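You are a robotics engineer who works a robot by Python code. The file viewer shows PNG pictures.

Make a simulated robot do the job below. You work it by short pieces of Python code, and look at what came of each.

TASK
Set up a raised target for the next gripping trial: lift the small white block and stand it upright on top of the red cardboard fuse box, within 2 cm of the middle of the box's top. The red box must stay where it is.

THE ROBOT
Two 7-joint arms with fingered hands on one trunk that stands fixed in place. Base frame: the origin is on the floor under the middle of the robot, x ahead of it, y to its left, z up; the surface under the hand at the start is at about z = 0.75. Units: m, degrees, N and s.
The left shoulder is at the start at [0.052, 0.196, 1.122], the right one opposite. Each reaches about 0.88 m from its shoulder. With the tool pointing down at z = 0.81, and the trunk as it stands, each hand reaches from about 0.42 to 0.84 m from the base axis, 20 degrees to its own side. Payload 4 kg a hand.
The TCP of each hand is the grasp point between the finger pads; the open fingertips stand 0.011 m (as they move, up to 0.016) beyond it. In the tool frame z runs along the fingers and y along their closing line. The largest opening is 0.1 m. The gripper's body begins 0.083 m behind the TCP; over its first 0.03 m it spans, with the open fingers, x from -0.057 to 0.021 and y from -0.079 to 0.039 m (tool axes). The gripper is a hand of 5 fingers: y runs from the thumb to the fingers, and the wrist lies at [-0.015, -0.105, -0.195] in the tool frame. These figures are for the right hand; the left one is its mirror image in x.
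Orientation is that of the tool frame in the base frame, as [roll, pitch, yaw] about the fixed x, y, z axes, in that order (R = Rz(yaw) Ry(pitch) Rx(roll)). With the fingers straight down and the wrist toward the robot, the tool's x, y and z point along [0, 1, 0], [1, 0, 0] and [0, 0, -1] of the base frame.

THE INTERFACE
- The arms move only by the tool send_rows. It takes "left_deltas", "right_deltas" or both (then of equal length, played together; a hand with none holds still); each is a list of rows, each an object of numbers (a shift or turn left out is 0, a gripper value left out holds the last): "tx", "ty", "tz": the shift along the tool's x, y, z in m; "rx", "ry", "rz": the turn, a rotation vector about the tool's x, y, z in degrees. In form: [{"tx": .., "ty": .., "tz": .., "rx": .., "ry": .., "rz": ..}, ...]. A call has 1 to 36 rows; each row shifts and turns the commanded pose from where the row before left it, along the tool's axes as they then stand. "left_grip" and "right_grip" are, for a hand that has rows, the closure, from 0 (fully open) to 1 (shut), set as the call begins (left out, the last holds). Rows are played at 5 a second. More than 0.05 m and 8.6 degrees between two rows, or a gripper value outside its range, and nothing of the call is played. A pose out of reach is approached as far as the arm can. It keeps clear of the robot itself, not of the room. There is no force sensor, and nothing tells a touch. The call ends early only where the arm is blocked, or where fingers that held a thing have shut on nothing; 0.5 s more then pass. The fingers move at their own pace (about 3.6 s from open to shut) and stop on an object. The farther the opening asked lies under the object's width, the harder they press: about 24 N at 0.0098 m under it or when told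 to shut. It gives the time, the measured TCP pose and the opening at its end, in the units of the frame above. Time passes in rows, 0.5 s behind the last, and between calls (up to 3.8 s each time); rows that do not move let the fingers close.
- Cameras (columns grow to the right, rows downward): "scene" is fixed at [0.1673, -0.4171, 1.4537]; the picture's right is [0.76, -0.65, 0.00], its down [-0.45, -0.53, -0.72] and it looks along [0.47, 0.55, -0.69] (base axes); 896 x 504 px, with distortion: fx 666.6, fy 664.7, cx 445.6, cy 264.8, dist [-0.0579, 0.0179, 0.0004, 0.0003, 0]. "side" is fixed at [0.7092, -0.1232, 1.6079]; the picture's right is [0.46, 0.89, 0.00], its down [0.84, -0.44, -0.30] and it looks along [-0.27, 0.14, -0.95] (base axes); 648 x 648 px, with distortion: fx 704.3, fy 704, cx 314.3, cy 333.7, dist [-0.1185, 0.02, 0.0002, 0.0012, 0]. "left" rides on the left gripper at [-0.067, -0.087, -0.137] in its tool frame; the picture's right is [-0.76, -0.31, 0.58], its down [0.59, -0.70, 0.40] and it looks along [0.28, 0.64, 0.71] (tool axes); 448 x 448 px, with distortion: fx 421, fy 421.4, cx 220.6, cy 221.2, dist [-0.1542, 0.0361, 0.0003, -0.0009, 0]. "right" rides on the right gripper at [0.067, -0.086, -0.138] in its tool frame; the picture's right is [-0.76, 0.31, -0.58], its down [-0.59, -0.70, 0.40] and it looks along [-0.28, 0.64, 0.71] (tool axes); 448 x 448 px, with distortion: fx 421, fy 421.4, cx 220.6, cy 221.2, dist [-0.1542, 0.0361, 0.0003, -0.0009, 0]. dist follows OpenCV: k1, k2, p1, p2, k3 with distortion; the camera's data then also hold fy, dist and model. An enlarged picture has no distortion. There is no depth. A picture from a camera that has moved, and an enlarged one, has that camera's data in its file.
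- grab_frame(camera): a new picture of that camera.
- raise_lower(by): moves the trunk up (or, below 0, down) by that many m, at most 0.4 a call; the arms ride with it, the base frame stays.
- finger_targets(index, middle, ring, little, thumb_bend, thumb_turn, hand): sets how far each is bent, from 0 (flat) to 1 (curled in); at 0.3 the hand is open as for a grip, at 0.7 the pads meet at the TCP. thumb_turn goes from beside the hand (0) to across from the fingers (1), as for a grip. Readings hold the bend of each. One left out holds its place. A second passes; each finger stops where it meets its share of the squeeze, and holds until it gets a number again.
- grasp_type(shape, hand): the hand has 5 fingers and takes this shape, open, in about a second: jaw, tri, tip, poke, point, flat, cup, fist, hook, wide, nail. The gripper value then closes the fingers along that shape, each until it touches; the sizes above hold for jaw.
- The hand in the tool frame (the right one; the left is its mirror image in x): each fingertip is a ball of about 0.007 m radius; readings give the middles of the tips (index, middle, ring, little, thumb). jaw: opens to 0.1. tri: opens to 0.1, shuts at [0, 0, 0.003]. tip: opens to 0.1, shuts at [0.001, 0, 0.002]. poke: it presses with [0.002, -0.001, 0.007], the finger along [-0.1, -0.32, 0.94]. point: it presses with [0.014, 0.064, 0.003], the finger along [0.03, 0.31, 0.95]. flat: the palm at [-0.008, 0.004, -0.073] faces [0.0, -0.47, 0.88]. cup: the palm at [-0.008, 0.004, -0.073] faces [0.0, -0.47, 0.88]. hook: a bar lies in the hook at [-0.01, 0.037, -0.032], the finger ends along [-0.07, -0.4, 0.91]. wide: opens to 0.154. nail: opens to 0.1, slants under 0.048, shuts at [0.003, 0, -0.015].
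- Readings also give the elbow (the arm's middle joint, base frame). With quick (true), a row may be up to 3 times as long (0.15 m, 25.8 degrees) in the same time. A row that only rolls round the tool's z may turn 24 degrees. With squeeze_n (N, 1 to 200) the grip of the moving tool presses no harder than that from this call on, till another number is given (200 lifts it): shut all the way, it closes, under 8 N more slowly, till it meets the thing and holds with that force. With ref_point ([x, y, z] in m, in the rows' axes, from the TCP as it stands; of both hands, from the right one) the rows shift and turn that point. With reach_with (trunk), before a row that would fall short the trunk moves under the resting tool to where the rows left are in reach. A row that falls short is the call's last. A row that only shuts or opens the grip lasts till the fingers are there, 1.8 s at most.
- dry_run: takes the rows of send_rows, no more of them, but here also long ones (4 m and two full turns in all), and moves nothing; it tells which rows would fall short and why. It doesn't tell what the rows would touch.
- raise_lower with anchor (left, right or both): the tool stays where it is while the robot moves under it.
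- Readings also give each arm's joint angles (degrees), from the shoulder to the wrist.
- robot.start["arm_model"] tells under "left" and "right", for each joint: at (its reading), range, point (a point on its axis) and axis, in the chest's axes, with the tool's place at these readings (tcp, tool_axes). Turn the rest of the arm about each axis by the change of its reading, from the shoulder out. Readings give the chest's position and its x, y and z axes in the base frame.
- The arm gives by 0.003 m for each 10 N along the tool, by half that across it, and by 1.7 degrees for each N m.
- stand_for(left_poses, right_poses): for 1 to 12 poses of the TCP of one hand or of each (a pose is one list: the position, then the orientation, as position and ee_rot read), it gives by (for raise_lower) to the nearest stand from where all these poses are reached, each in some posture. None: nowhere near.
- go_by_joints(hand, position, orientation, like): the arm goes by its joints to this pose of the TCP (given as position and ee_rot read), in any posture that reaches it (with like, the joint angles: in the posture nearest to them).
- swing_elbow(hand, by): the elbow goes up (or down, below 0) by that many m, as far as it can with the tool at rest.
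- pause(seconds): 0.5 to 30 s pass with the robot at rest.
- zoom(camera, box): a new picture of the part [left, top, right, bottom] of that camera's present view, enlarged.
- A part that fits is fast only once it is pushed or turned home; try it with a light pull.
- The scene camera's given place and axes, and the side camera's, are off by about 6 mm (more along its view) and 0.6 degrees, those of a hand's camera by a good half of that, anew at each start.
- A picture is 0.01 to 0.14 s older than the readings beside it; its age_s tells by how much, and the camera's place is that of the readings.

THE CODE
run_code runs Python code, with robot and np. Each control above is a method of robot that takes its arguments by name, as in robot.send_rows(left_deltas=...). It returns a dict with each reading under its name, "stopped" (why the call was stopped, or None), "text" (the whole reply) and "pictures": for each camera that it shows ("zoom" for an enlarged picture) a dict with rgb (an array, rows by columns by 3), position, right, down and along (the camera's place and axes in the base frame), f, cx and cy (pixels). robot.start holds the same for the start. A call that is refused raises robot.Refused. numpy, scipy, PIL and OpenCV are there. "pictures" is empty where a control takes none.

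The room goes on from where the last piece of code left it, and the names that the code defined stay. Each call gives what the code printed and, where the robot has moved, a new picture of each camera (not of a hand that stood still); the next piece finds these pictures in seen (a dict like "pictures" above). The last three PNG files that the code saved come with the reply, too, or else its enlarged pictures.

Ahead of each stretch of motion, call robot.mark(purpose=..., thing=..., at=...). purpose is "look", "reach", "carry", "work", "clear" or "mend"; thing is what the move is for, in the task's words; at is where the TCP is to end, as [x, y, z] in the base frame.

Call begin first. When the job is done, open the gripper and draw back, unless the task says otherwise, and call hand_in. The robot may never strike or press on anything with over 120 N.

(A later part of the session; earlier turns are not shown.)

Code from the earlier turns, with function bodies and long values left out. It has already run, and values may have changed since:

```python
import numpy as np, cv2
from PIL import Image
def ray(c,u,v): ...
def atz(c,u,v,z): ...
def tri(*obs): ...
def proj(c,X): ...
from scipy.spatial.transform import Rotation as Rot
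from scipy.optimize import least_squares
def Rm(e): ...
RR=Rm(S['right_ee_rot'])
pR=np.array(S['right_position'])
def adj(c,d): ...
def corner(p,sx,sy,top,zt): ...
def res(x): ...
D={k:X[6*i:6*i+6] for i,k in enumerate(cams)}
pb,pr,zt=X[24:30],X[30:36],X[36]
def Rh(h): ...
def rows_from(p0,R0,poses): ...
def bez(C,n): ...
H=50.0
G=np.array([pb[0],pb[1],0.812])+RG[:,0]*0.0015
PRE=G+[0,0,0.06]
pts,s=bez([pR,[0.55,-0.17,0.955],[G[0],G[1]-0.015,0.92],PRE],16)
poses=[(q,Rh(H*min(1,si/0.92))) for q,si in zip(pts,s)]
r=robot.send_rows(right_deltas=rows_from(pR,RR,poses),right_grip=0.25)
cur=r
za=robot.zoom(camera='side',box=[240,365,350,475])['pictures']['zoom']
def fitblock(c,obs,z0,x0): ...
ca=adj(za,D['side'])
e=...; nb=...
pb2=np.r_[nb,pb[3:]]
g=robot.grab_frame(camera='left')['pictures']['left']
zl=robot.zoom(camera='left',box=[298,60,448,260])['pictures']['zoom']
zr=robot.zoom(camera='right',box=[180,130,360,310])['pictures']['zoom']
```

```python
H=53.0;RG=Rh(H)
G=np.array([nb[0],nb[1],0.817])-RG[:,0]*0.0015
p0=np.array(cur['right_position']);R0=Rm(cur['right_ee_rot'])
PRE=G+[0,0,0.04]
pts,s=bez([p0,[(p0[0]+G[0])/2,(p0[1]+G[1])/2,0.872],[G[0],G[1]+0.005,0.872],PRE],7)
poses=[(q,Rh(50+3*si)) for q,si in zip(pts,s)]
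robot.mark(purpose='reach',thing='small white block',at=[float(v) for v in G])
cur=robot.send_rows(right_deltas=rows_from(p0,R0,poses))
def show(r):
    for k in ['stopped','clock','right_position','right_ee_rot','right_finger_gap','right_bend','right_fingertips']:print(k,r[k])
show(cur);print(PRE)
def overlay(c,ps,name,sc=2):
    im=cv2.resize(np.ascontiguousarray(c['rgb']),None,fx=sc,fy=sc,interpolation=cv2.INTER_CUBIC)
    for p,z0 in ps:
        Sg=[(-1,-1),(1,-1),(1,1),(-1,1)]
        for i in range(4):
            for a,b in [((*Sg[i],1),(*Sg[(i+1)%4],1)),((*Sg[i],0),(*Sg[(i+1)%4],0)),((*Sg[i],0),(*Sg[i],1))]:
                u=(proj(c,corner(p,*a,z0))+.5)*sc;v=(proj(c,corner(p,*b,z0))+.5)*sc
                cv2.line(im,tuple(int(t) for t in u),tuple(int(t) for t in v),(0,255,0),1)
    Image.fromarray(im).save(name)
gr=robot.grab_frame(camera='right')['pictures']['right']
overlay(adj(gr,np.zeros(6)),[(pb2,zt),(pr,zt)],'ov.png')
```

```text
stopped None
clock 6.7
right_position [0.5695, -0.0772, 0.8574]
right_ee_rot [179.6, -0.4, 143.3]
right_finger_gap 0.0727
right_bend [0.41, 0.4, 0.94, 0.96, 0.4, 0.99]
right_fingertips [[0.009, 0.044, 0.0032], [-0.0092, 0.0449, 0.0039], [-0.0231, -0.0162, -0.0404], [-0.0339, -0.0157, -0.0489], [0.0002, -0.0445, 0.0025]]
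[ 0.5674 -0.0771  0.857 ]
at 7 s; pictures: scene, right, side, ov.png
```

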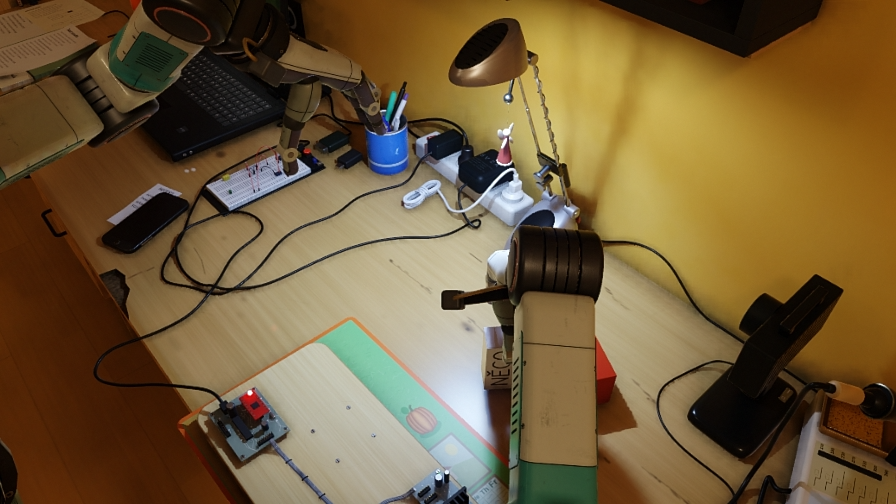

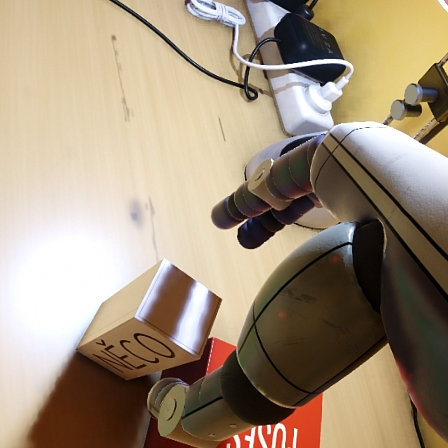

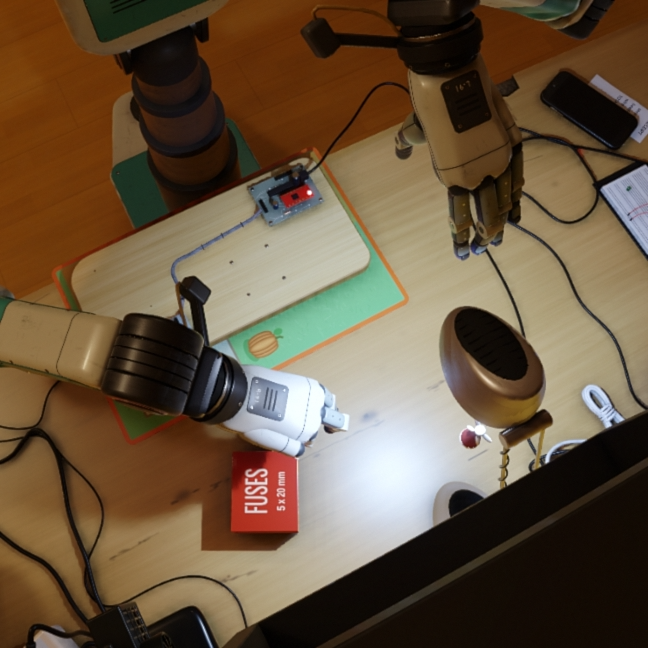

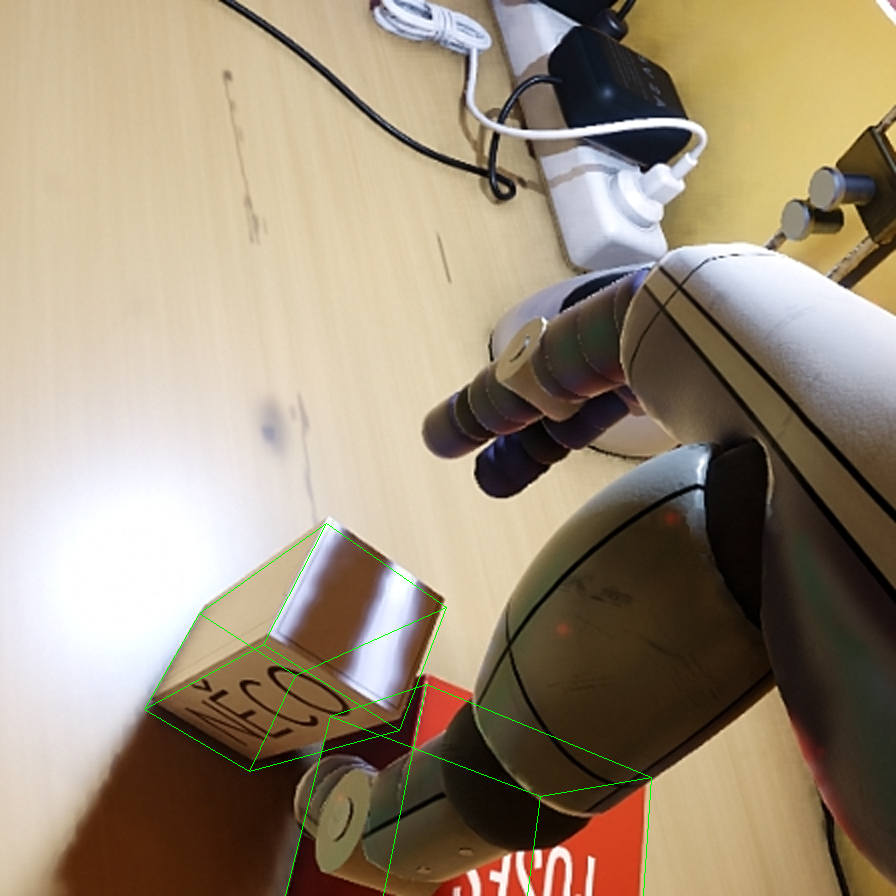

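```python
nb2,e=fitblock(gr,[((134,317),-1,-1,1),((200,359),1,-1,1),((222,299),1,1,1),((164.5,258),-1,1,1),((76,350),-1,-1,0),((126,380),1,-1,0)],zt,nb)
print(nb2,np.degrees(nb2[2]),e)
bc=(nb[:2]+nb2[:2])/2
assert np.linalg.norm(nb2[:2]-nb[:2])<0.005
G=np.array([bc[0],bc[1],0.817])-RG[:,0]*0.0015
p0=np.array(cur['right_position']);R0=Rm(cur['right_ee_rot'])
pts,s=bez([p0,[G[0],G[1],0.84],G],5)
cur=robot.send_rows(right_deltas=rows_from(p0,R0,[(q,RG) for q in pts]));show(cur);print(G)
cur=robot.send_rows(right_deltas=[{}],right_grip=1.0,squeeze_n=9);show(cur)
gr=robot.grab_frame(camera='right')['pictures']['right']
overlay(gr,[(np.r_[nb2,pb[3:]],zt)],'ov.png')
```

```text
[ 0.5675 -0.0739 -0.6398] -36.65882836218256 [-0.2824 -0.1937  1.2236  0.4606  1.7124 -0.4761 -0.2206 -1.3133 -2.2961
  0.1504  0.2215  1.2016]
stopped None
clock 8.1
right_position [0.5667, -0.0759, 0.8164]
right_ee_rot [-179.8, 0.0, 142.8]
right_finger_gap 0.0727
right_bend [0.41, 0.4, 0.94, 0.96, 0.4, 0.99]
right_fingertips [[0.009, 0.044, 0.0032], [-0.0092, 0.0449, 0.0039], [-0.0231, -0.0162, -0.0404], [-0.0339, -0.0157, -0.0489], [0.0002, -0.0445, 0.0025]]
[ 0.568 -0.076  0.817]
stopped None
clock 11.0
right_position [0.5667, -0.0759, 0.8167]
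right_ee_rot [-179.8, 0.0, 142.8]
right_finger_gap 0.0264
right_bend [0.63, 0.63, 0.97, 1.0, 0.55, 1.0]
right_fingertips [[0.009, 0.0151, 0.0046], [-0.0091, 0.0158, 0.003], [-0.0225, -0.0182, -0.0473], [-0.0322, -0.0183, -0.0554], [-0.0001, -0.0293, 0.0027]]
at 11 s; pictures: scene, right, side, ov.png
```

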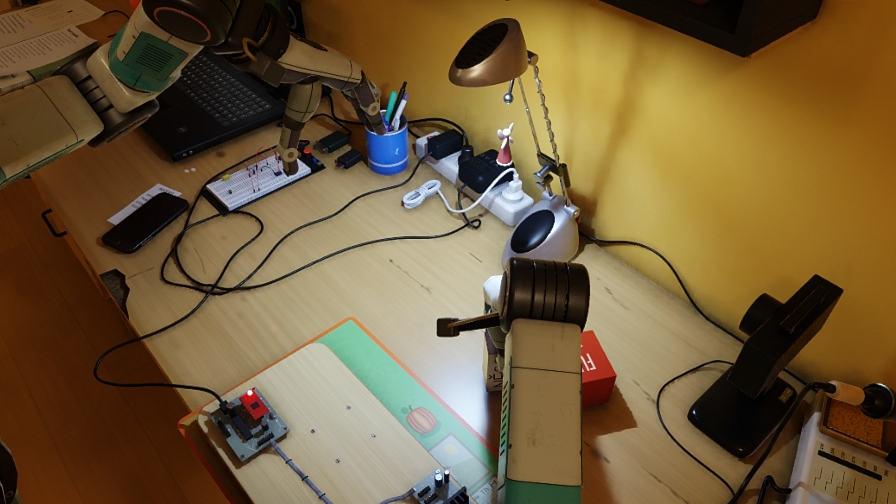

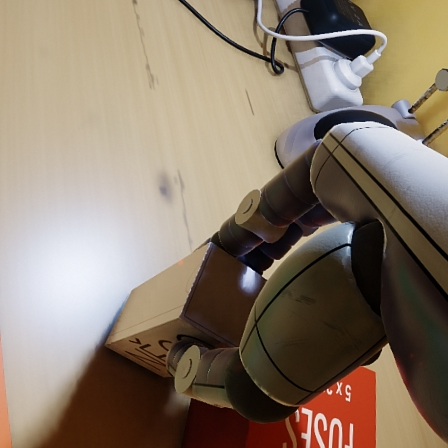

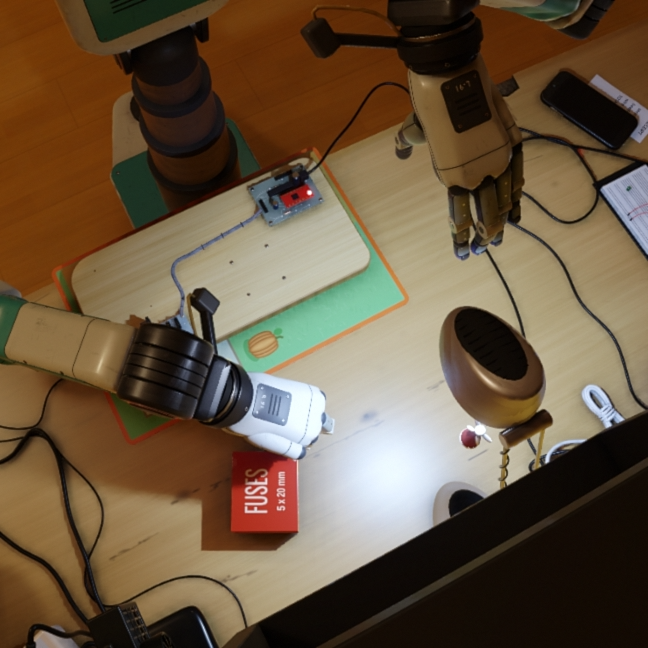

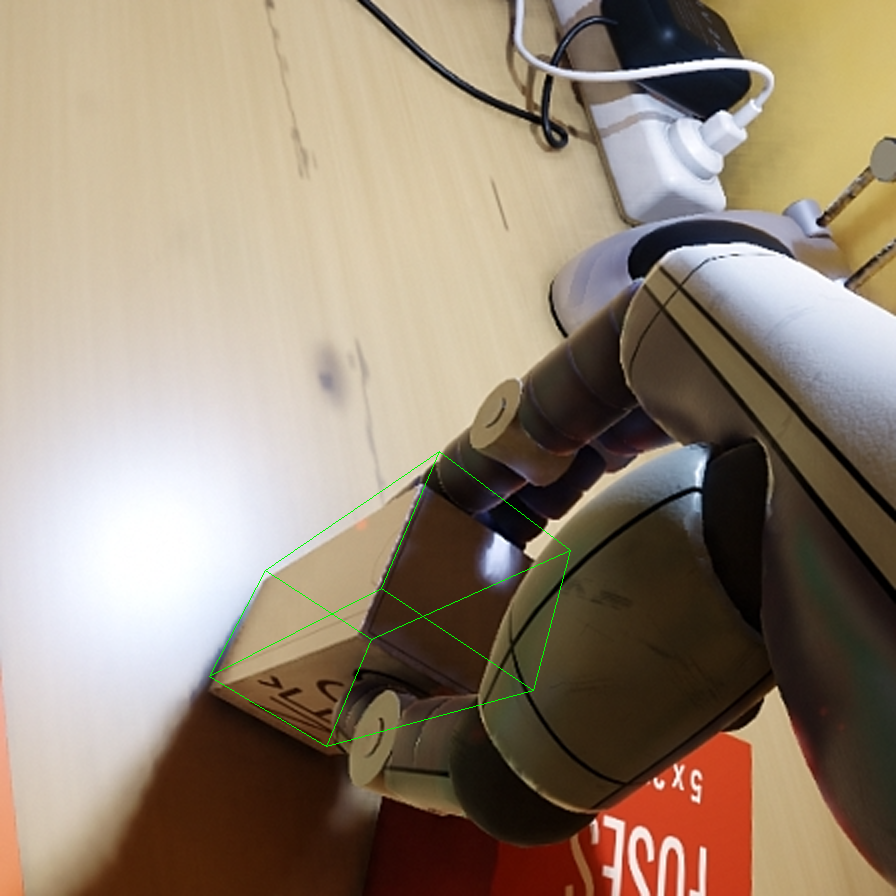

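```python
zg=robot.zoom(camera='right',box=[95,215,275,395])['pictures']['zoom']
Image.fromarray(zg['rgb']).resize((896,896),Image.BICUBIC).save('zg.png')
zs=robot.zoom(camera='scene',box=[450,310,540,400])['pictures']['zoom']
Image.fromarray(zs['rgb']).save('zs.png')
```

```text
at 11 s; pictures: zg.png, zs.png
```

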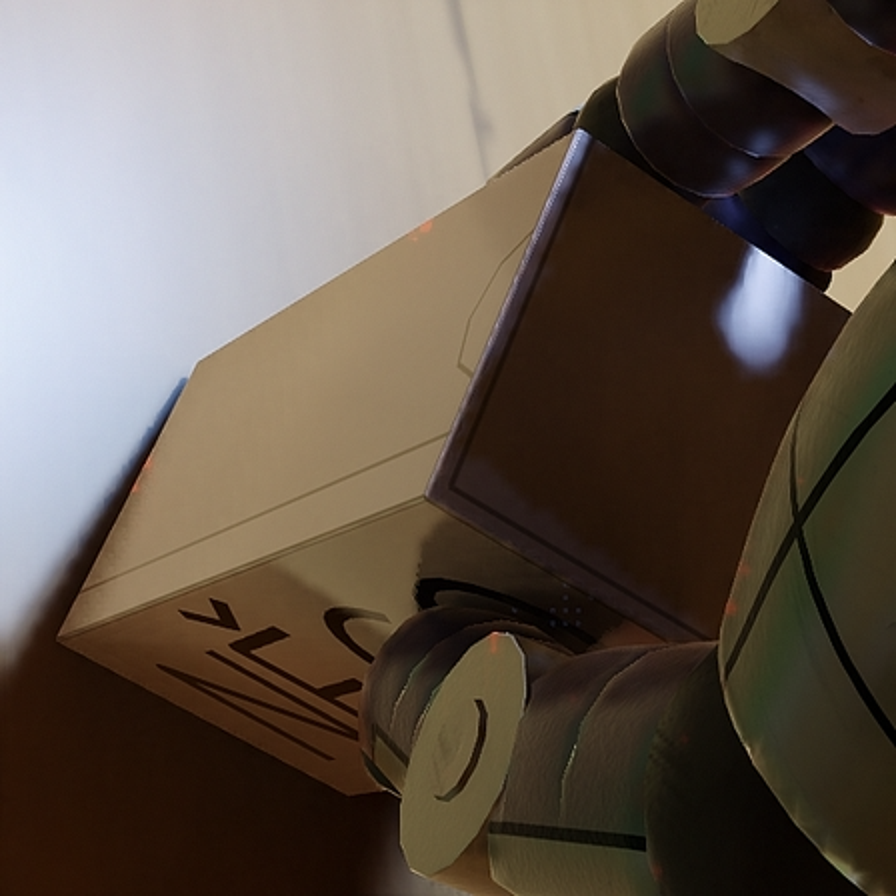

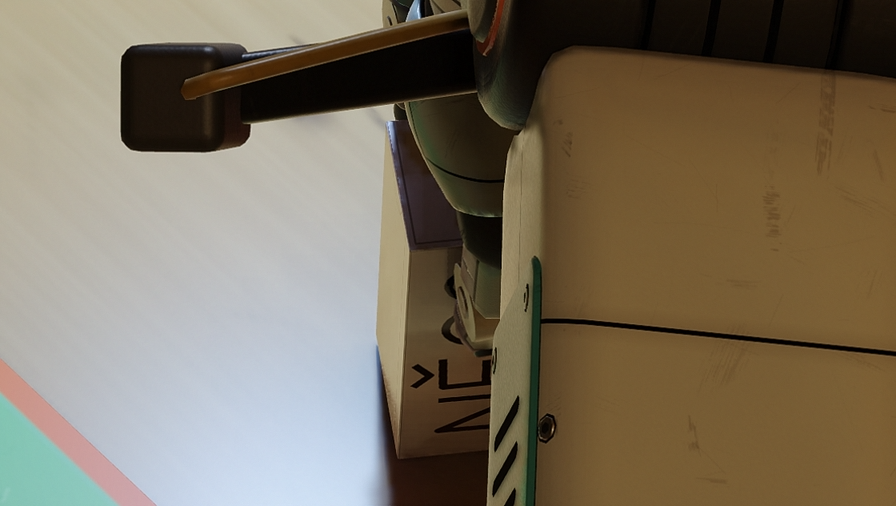

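```python
def loc(sx,sy,t): return np.array([sx*pb[3]/2,sy*pb[4]/2,t*pb[5]])
def fit6(obs,x0):
    def rs(x):
        R=Rot.from_rotvec(x[3:]).as_matrix()
        return np.concatenate([proj(c,x[:3]+R@loc(*s))-np.array(uv) for c,uv,s in obs])
    f=least_squares(rs,x0,x_scale=.01);return f.x[:3],Rot.from_rotvec(f.x[3:]).as_matrix(),f.fun
h=lambda u,v:(u/2-.25,v/2-.25)
ob=[(zg,h(425,495),(-1,-1,1)),(zg,h(577,127),(-1,1,1)),(zg,h(56,638),(-1,-1,0)),(zg,h(197,361),(-1,1,0)),(zg,h(349,796),(1,-1,0))]
bp,bR,e=fit6(ob,np.r_[nb2[:2],zt,0,0,nb2[2]])
p0=np.array(cur['right_position']);R0=Rm(cur['right_ee_rot'])
print(bp,Rot.from_matrix(bR).as_euler('xyz',degrees=True),e)
print('in tool',R0.T@(bp-p0),R0.T@bR[:,2])
zsa=adj(zs,D['scene'])
for s_ in [(-1,-1,1),(-1,1,1),(-1,-1,0),(-1,1,0)]: print(proj(zsa,bp+bR@loc(*s_)),proj(zsa,corner(pb2,*s_,zt)),bp+bR@loc(*s_))
```

```text
[ 0.5685 -0.0763  0.7476] [  4.1633  -1.3066 -34.6666] [-0.346  -0.0324  0.4887 -0.0991 -0.2426  0.6783  0.2861  0.3255 -0.1493
 -0.8457]
in tool [-0.0016  0.001   0.0691] [ 0.0195 -0.077  -0.9968]
[410.5986 248.7493] [403.765  216.5689] [ 0.5388 -0.0835  0.8287]
[386.0572 120.7212] [385.3309  96.1835] [ 0.5579 -0.0559  0.8312]
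[397.1487 454.6315] [386.749 447.588] [ 0.5438 -0.0797  0.746 ]
[374.6903 330.3848] [370.0049 328.7129] [ 0.5629 -0.052   0.7484]
at 11 s; pictures: none, as the robot has not moved
```

```python
ztop=zt+pr[5]
PL=np.array([pr[0],pr[1],p0[2]+pr[5]])
HOV=PL+[0,0,0.02]
def path(pl,n):
    B=np.array(pl);L=np.r_[0,np.cumsum(np.linalg.norm(np.diff(B,axis=0),axis=1))];L/=L[-1]
    u=np.arange(1,n+1)/n;s=3*u*u-2*u**3
    return np.array([np.interp(s,L,B[:,k]) for k in range(3)]).T,s
a=p0+[0,0,0.055]
arc,_=bez([a,p0+[0,0,0.095],(p0+HOV)/2*[1,1,0]+[0,0,p0[2]+0.095],HOV],60)
pts,s=path([p0,a]+list(arc),15)
print(pts)
rows=rows_from(p0,R0,[(q,R0) for q in pts])
robot.mark(purpose='carry',thing='small white block',at=[float(v) for v in PL])
cur=robot.send_rows(right_deltas=rows);show(cur)
zg=robot.zoom(camera='right',box=[95,215,275,395])['pictures']['zoom']
Image.fromarray(zg['rgb']).resize((896,896),Image.BICUBIC).save('zg.png')
gr=robot.grab_frame(camera='right')['pictures']['right']
overlay(gr,[(pr,zt)],'ov.png')
```

```text
[[ 0.5667 -0.0759  0.8188]
 [ 0.5667 -0.0759  0.8247]
 [ 0.5667 -0.0759  0.8338]
 [ 0.5667 -0.0759  0.8455]
 [ 0.5667 -0.0759  0.8593]
 [ 0.5668 -0.076   0.8745]
 [ 0.5695 -0.0791  0.8899]
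 [ 0.5773 -0.0881  0.9008]
 [ 0.5874 -0.0998  0.9046]
 [ 0.5974 -0.1113  0.904 ]
 [ 0.6062 -0.1215  0.9012]
 [ 0.6136 -0.13    0.8978]
 [ 0.6191 -0.1364  0.8945]
 [ 0.6227 -0.1405  0.8922]
 [ 0.6239 -0.1419  0.8913]]
stopped None
clock 14.5
right_position [0.6239, -0.1415, 0.8931]
right_ee_rot [-179.8, 0.3, 142.8]
right_finger_gap 0.0252
right_bend [0.63, 0.63, 1.0, 1.0, 0.55, 1.0]
right_fingertips [[0.009, 0.0151, 0.0046], [-0.0093, 0.016, 0.004], [-0.0228, -0.0196, -0.0551], [-0.0326, -0.0173, -0.0635], [-0.0001, -0.0293, 0.0027]]
at 14 s; pictures: scene, right, side, zg.png, ov.png
```

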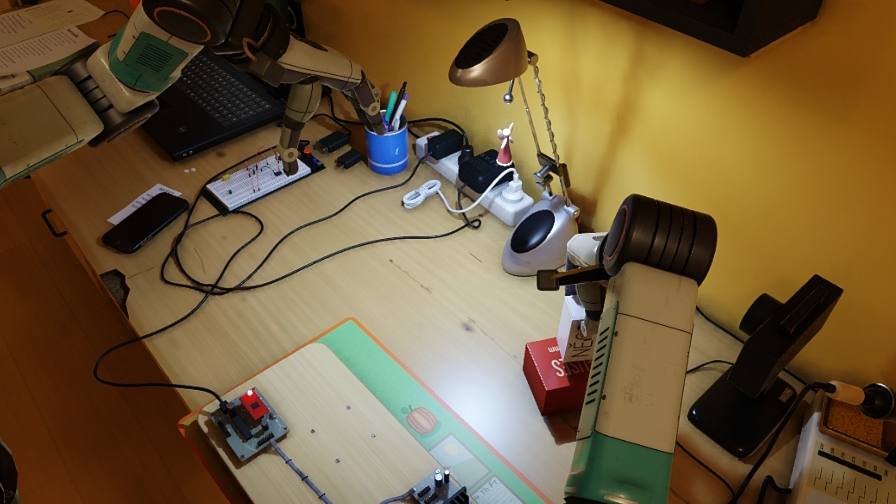

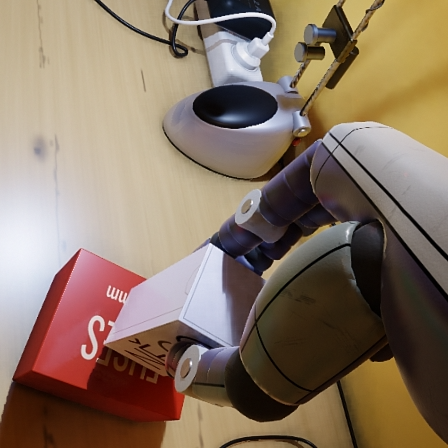

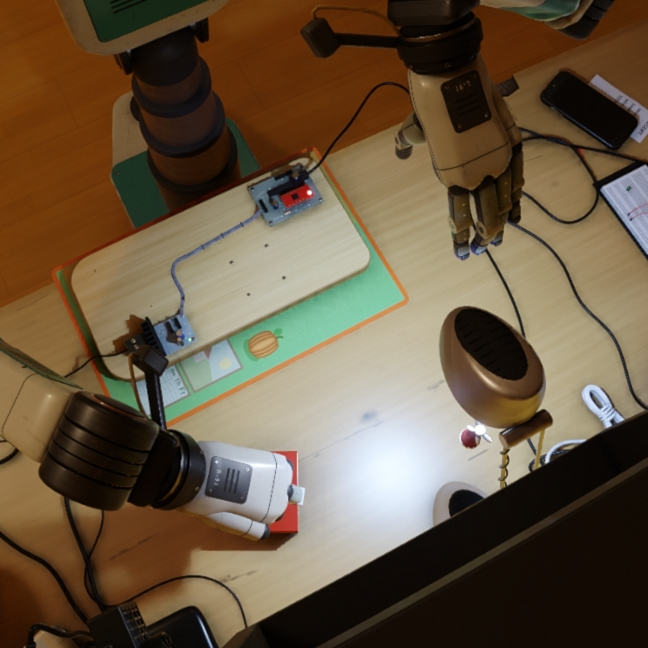

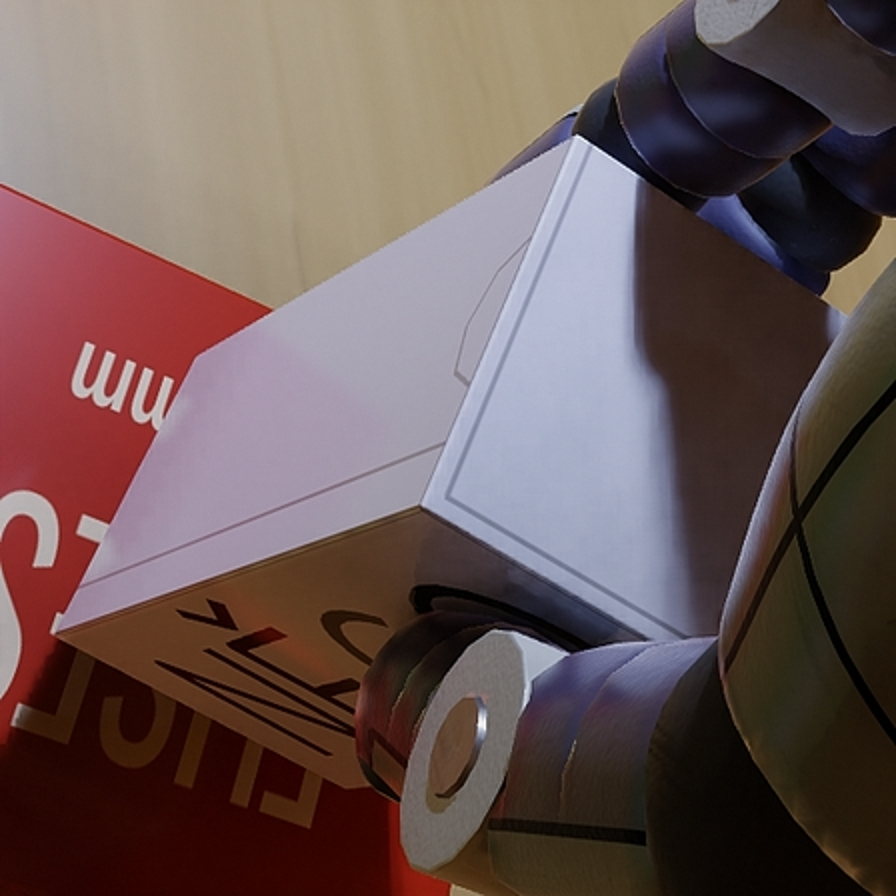

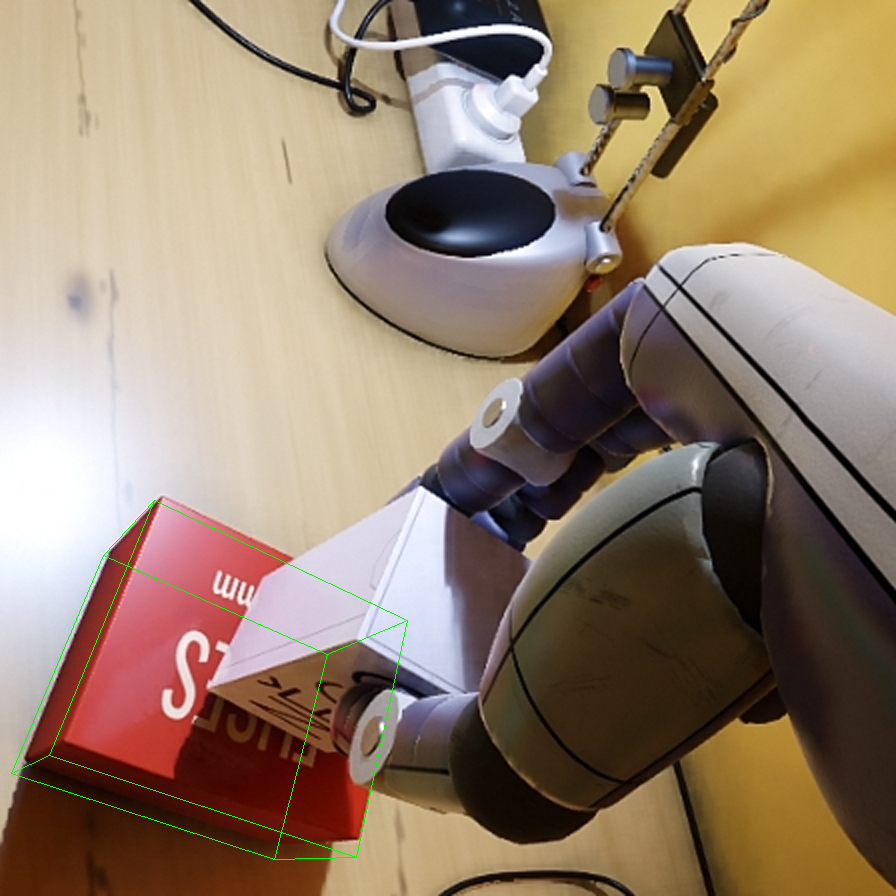

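```python
p1=np.array(cur['right_position']);R1=Rm(cur['right_ee_rot'])
ob=[(zg,h(421,505),(-1,-1,1)),(zg,h(576,135),(-1,1,1)),(zg,h(54,634),(-1,-1,0)),(zg,h(198,356),(-1,1,0)),(zg,h(345,790),(1,-1,0))]
bp1,bR1,e=fit6(ob,np.r_[pr[:2],.825,0,0,nb2[2]])
print(bp1,Rot.from_matrix(bR1).as_euler('xyz',degrees=True),e)
tB=R1.T@(bp1-p1);uB=R1.T@bR1[:,2];print('in tool',tB,uB)
obx=[((81,248),(-1,1,1)),((28,371),(-1,-1,1)),((179.5,419),(1,-1,1)),((12.5,378),(-1,-1,0)),((55,273),(-1,1,0))]
def rs(x): return np.concatenate([proj(gr,corner(np.r_[x[:2],pr[2:]],*s,x[2]))-uv for uv,s in obx])
f=least_squares(rs,[pr[0],pr[1],zt],x_scale=.01);print('box',f.x,f.fun)
zs=robot.zoom(camera='scene',box=[510,285,640,425])['pictures']['zoom']
zsa=adj(zs,D['scene'])
for s_ in [(-1,-1,1),(-1,1,1),(-1,-1,0),(-1,1,0)]: print(proj(zsa,bp1+bR1@loc(*s_)))
overlay(zsa,[(pr,zt)],'zs.png',1)
```

```text
[ 0.6289 -0.1414  0.8215] [  4.7274  -1.3234 -34.5761] [-0.4148 -0.      0.5625 -0.0632  0.0147  0.0477 -0.2995  0.5125  0.148
 -0.46  ]
in tool [-0.0035  0.0033  0.0716] [ 0.014  -0.0869 -0.9961]
box [ 0.6283 -0.1381  0.7449] [-0.3199 -1.1759  2.3968 -1.6737 -0.9136  0.9849 -1.7562  1.2902  0.2189
  1.0628]
[437.291  124.2737]
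[411.3679  39.0426]
[404.0152 273.3825]
[380.9789 190.6188]
at 14 s; pictures: zs.png
```

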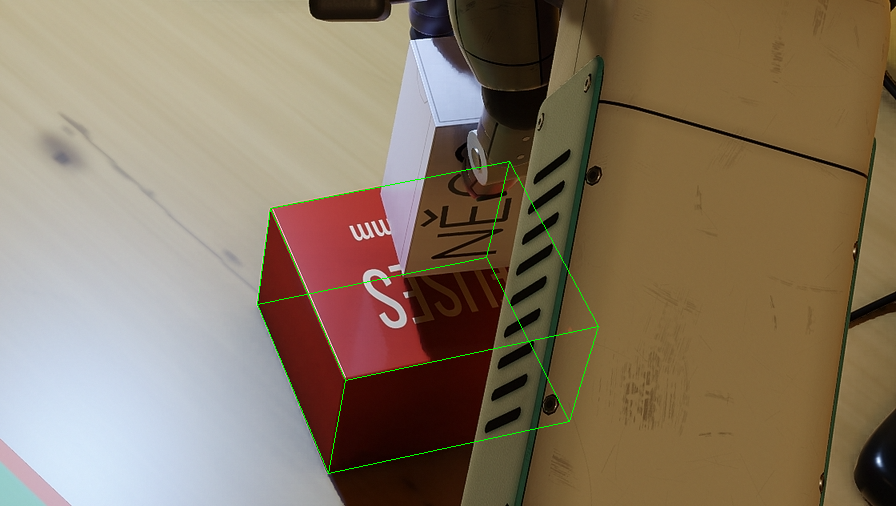

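```python
ax=np.cross(bR1[:,2],[0,0,1]);rv=ax/np.linalg.norm(ax)*np.arcsin(np.linalg.norm(ax))
bt=np.array([0.626,-0.140,bp1[2]-0.023])
n=7;u=np.arange(1,n+1)/n;s=3*u*u-2*u**3
poses=[]
for si in s:
    k=min(1,si/0.75);Q=Rot.from_rotvec(rv*k).as_matrix()@R1
    b=bp1+(bt-bp1)*[k,k,si];poses.append((b-Q@tB,Q))
PL,RP=poses[-1];print(PL)
robot.mark(purpose='carry',thing='small white block',at=[float(v) for v in PL])
cur=robot.send_rows(right_deltas=rows_from(p1,R1,poses));show(cur)
zg=robot.zoom(camera='right',box=[95,215,275,395])['pictures']['zoom']
Image.fromarray(zg['rgb']).resize((896,896),Image.BICUBIC).save('zg.png')
zs=robot.zoom(camera='scene',box=[510,285,640,425])['pictures']['zoom']
overlay(adj(zs,D['scene']),[(pr,zt)],'zs.png',1)
```

```text
[ 0.6258 -0.1362  0.8702]
stopped None
clock 16.2
right_position [0.6256, -0.1349, 0.8697]
right_ee_rot [-175.1, -1.1, 142.7]
right_finger_gap 0.0252
right_bend [0.63, 0.63, 1.0, 1.0, 0.55, 1.0]
right_fingertips [[0.009, 0.0151, 0.0046], [-0.0093, 0.016, 0.004], [-0.0228, -0.0196, -0.0551], [-0.0326, -0.0173, -0.0635], [-0.0001, -0.0293, 0.0027]]
at 16 s; pictures: scene, right, side, zg.png, zs.png
```

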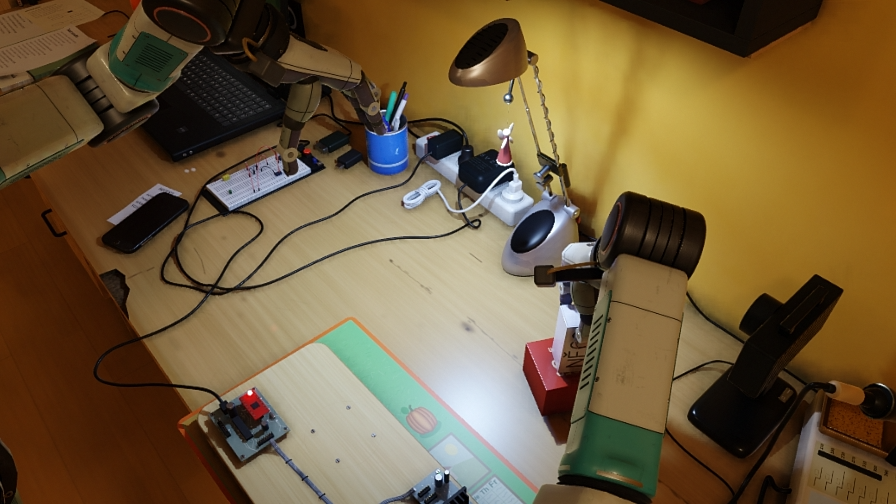

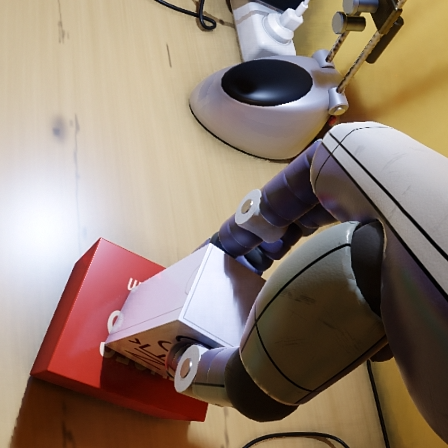

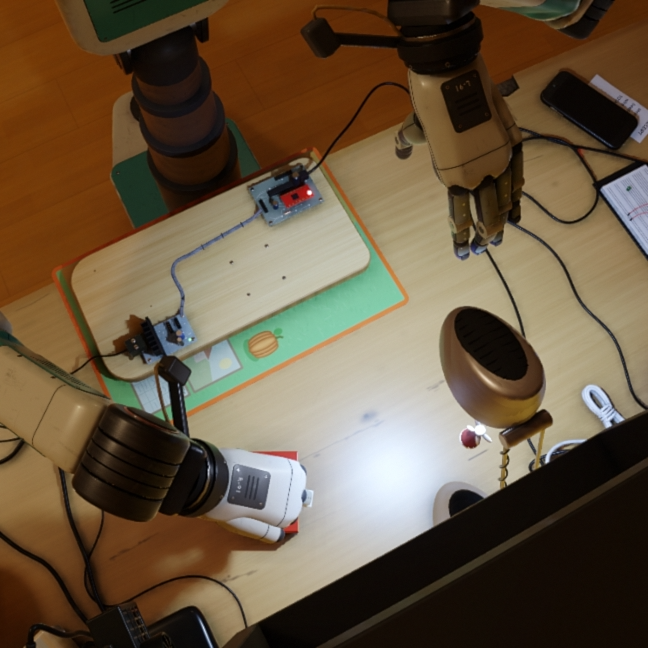

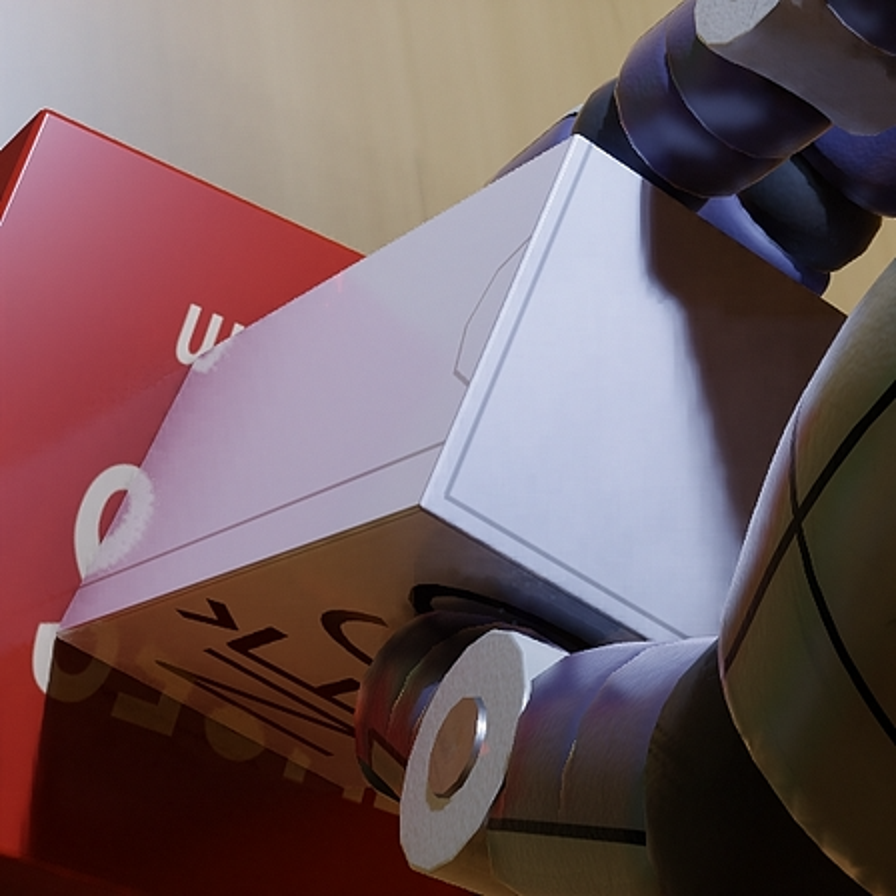

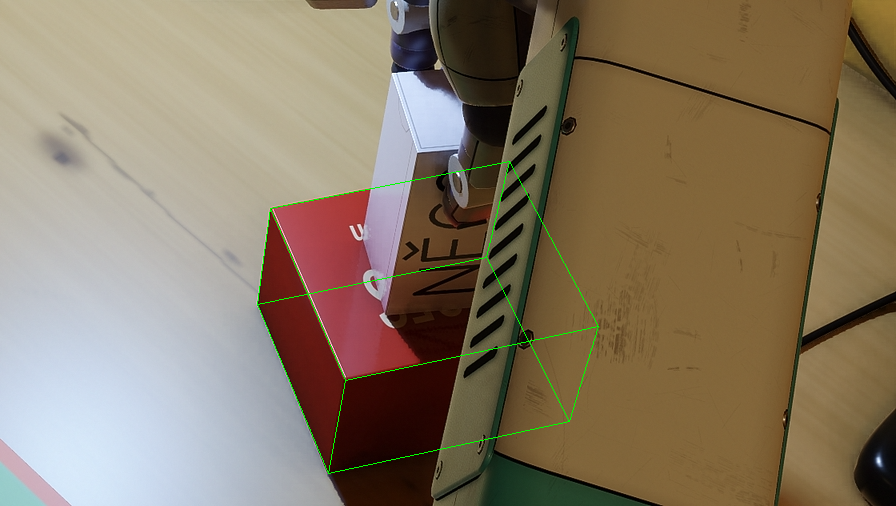

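```python
END=np.array([0.54,-0.26,1.0])
robot.mark(purpose='clear',thing='small white block',at=[float(v) for v in END])
cur=robot.send_rows(right_deltas=[{}],right_grip=0.22);show(cur)
p2=np.array(cur['right_position']);R2=Rm(cur['right_ee_rot'])
a=p2+[0,0,0.04]
arc,_=bez([a,p2+[0,0,0.095],[0.59,-0.19,0.99],END],60)
pts,s=path([p2,a]+list(arc),13)
dR=Rot.from_matrix(Rh(25)@R2.T).as_rotvec()
poses=[(q,Rot.from_rotvec(dR*max(0,(si-.25)/.75)).as_matrix()@R2) for q,si in zip(pts,s)]
rowsE=rows_from(p2,R2,poses)
print(pts);print(robot.dry_run(right_deltas=rowsE)['text'])
```

```text
stopped None
clock 18.2
right_position [0.6258, -0.135, 0.8693]
right_ee_rot [-175.1, -1.1, 142.7]
right_finger_gap 0.079
right_bend [0.39, 0.39, 0.94, 0.96, 0.38, 0.99]
right_fingertips [[0.0089, 0.0463, 0.0024], [-0.0089, 0.0463, 0.004], [-0.0238, -0.0178, -0.0412], [-0.0325, -0.016, -0.0486], [-0.0001, -0.0474, 0.0029]]
[[ 0.6258 -0.135   0.8732]
 [ 0.6258 -0.135   0.8841]
 [ 0.6258 -0.135   0.9007]
 [ 0.6251 -0.136   0.9217]
 [ 0.62   -0.1439  0.9439]
 [ 0.6098 -0.1591  0.9623]
 [ 0.5969 -0.1783  0.9757]
 [ 0.5831 -0.1985  0.985 ]
 [ 0.5698 -0.2177  0.9913]
 [ 0.558  -0.2346  0.9955]
 [ 0.5485 -0.248   0.9981]
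 [ 0.5423 -0.2568  0.9995]
 [ 0.54   -0.26    1.    ]]
every row is in reach
right fingertips at the last pose, as now bent (base frame): [[0.578, -0.234, 0.997], [0.586, -0.25, 0.996], [0.535, -0.29, 1.041], [0.54, -0.298, 1.05], [0.497, -0.282, 0.997]]
at 18 s; pictures: scene, right, side
```

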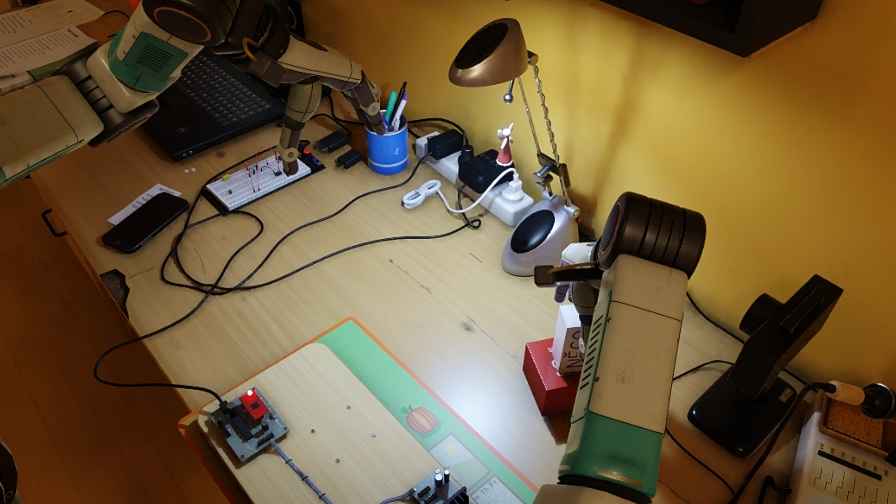

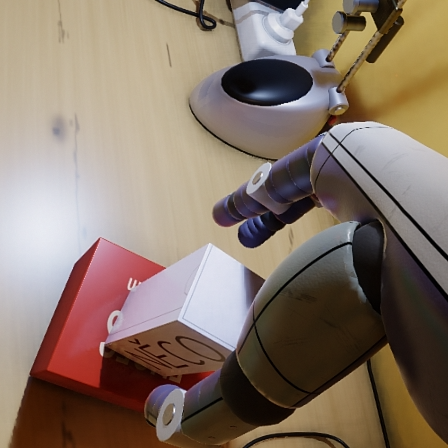

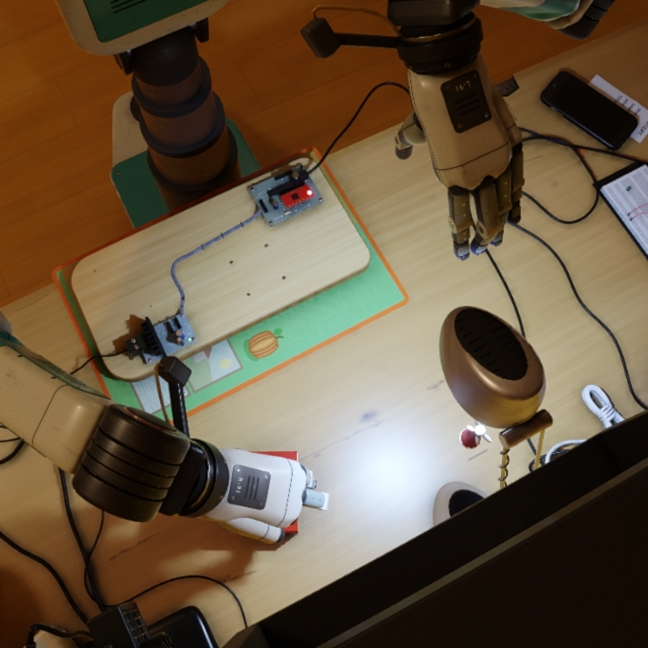

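```python
cur=robot.send_rows(right_deltas=rowsE,right_grip=0.0);show(cur)
zb=robot.zoom(camera='side',box=[205,435,325,555])['pictures']['zoom']
overlay(adj(zb,D['side']),[(pr,zt)],'f1.png',1)
zs=robot.zoom(camera='scene',box=[510,285,640,425])['pictures']['zoom']
overlay(adj(zs,D['scene']),[(pr,zt)],'f2.png',1)
```

```text
stopped None
clock 21.2
right_position [0.5406, -0.2629, 1.0019]
right_ee_rot [-179.8, 0.2, 115.2]
right_finger_gap 0.1
right_bend [0.3, 0.3, 0.94, 0.96, 0.28, 0.98]
right_fingertips [[0.0093, 0.0542, -0.0005], [-0.0085, 0.0571, 0.004], [-0.0238, -0.0178, -0.0412], [-0.0325, -0.016, -0.0486], [0.0001, -0.0577, 0.003]]
at 21 s; pictures: scene, right, side, f1.png, f2.png
```

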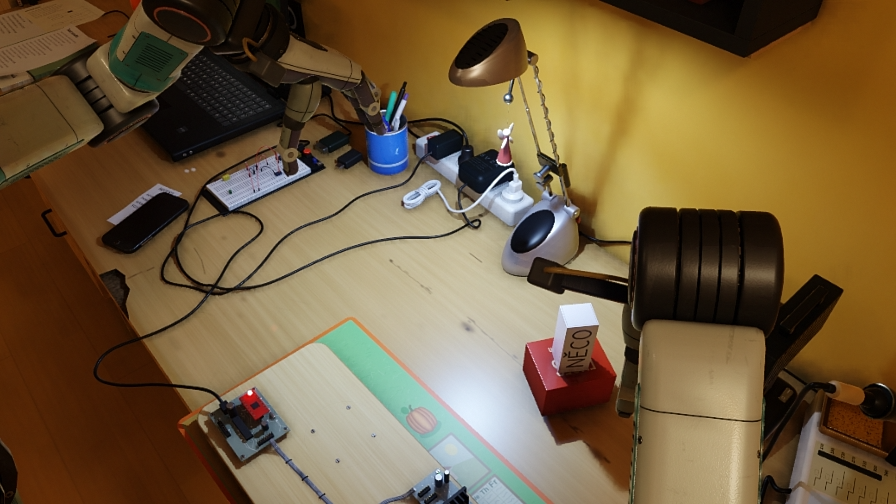

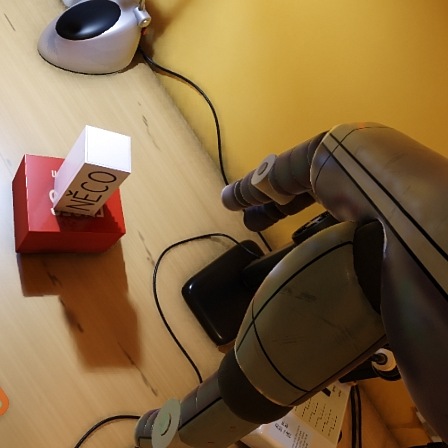

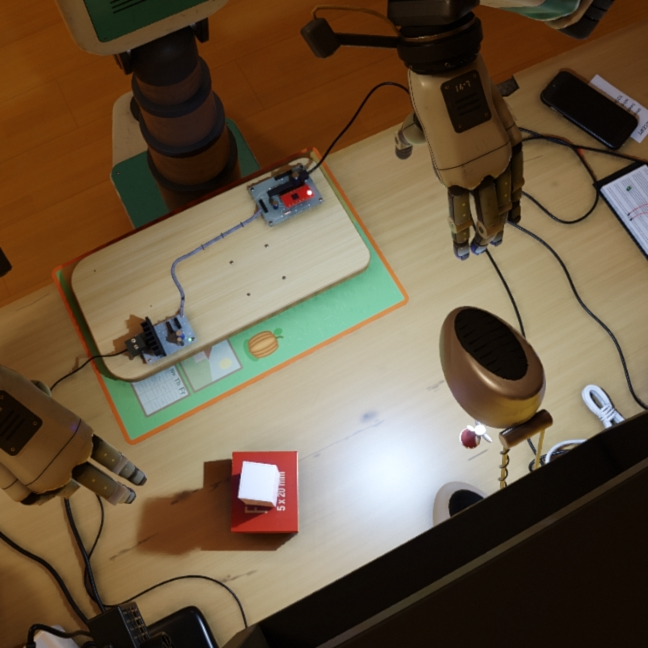

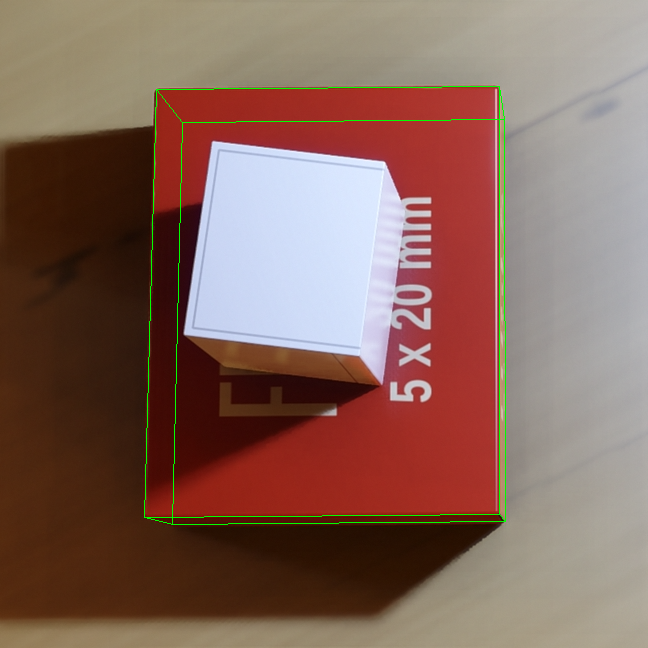

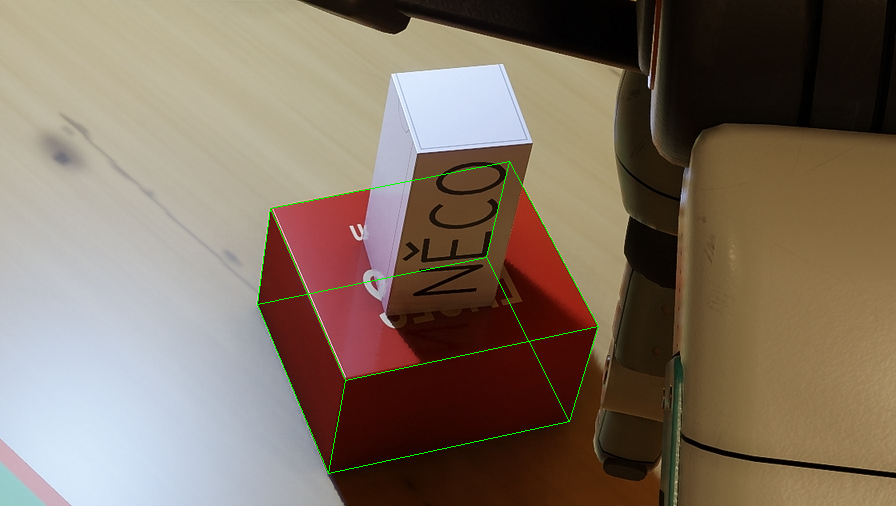

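```python
c1=adj(zb,D['side']);c2=adj(zs,D['scene'])
ob=[(c1,(213,141),(-1,-1,1)),(c1,(184,334),(1,-1,1)),(c1,(360,356),(1,1,1)),(c1,(385,162),(-1,1,1)),(c1,(382,385),(1,1,0)),(c2,(416,153),(-1,-1,1)),(c2,(532,143),(1,-1,1)),(c2,(503,64),(1,1,1)),(c2,(391,73),(-1,1,1)),(c2,(386,315),(-1,-1,0))]
b,Rb,e=fit6(ob,np.r_[pr[:2],ztop,0,0,-.6])
print(b,ztop,'offset mm',1000*np.linalg.norm(b[:2]-pr[:2]),'tilt',np.degrees(np.arccos(Rb[2,2])),np.abs(e).max())
```

```text
[ 0.6212 -0.1426  0.805 ] 0.8044425430263753 offset mm 2.831183348651016 tilt 0.22158941874150898 1.0703929202338145
at 21 s; pictures: none, as the robot has not moved
```

Request:
hand_in()

```text
Handed in.
```

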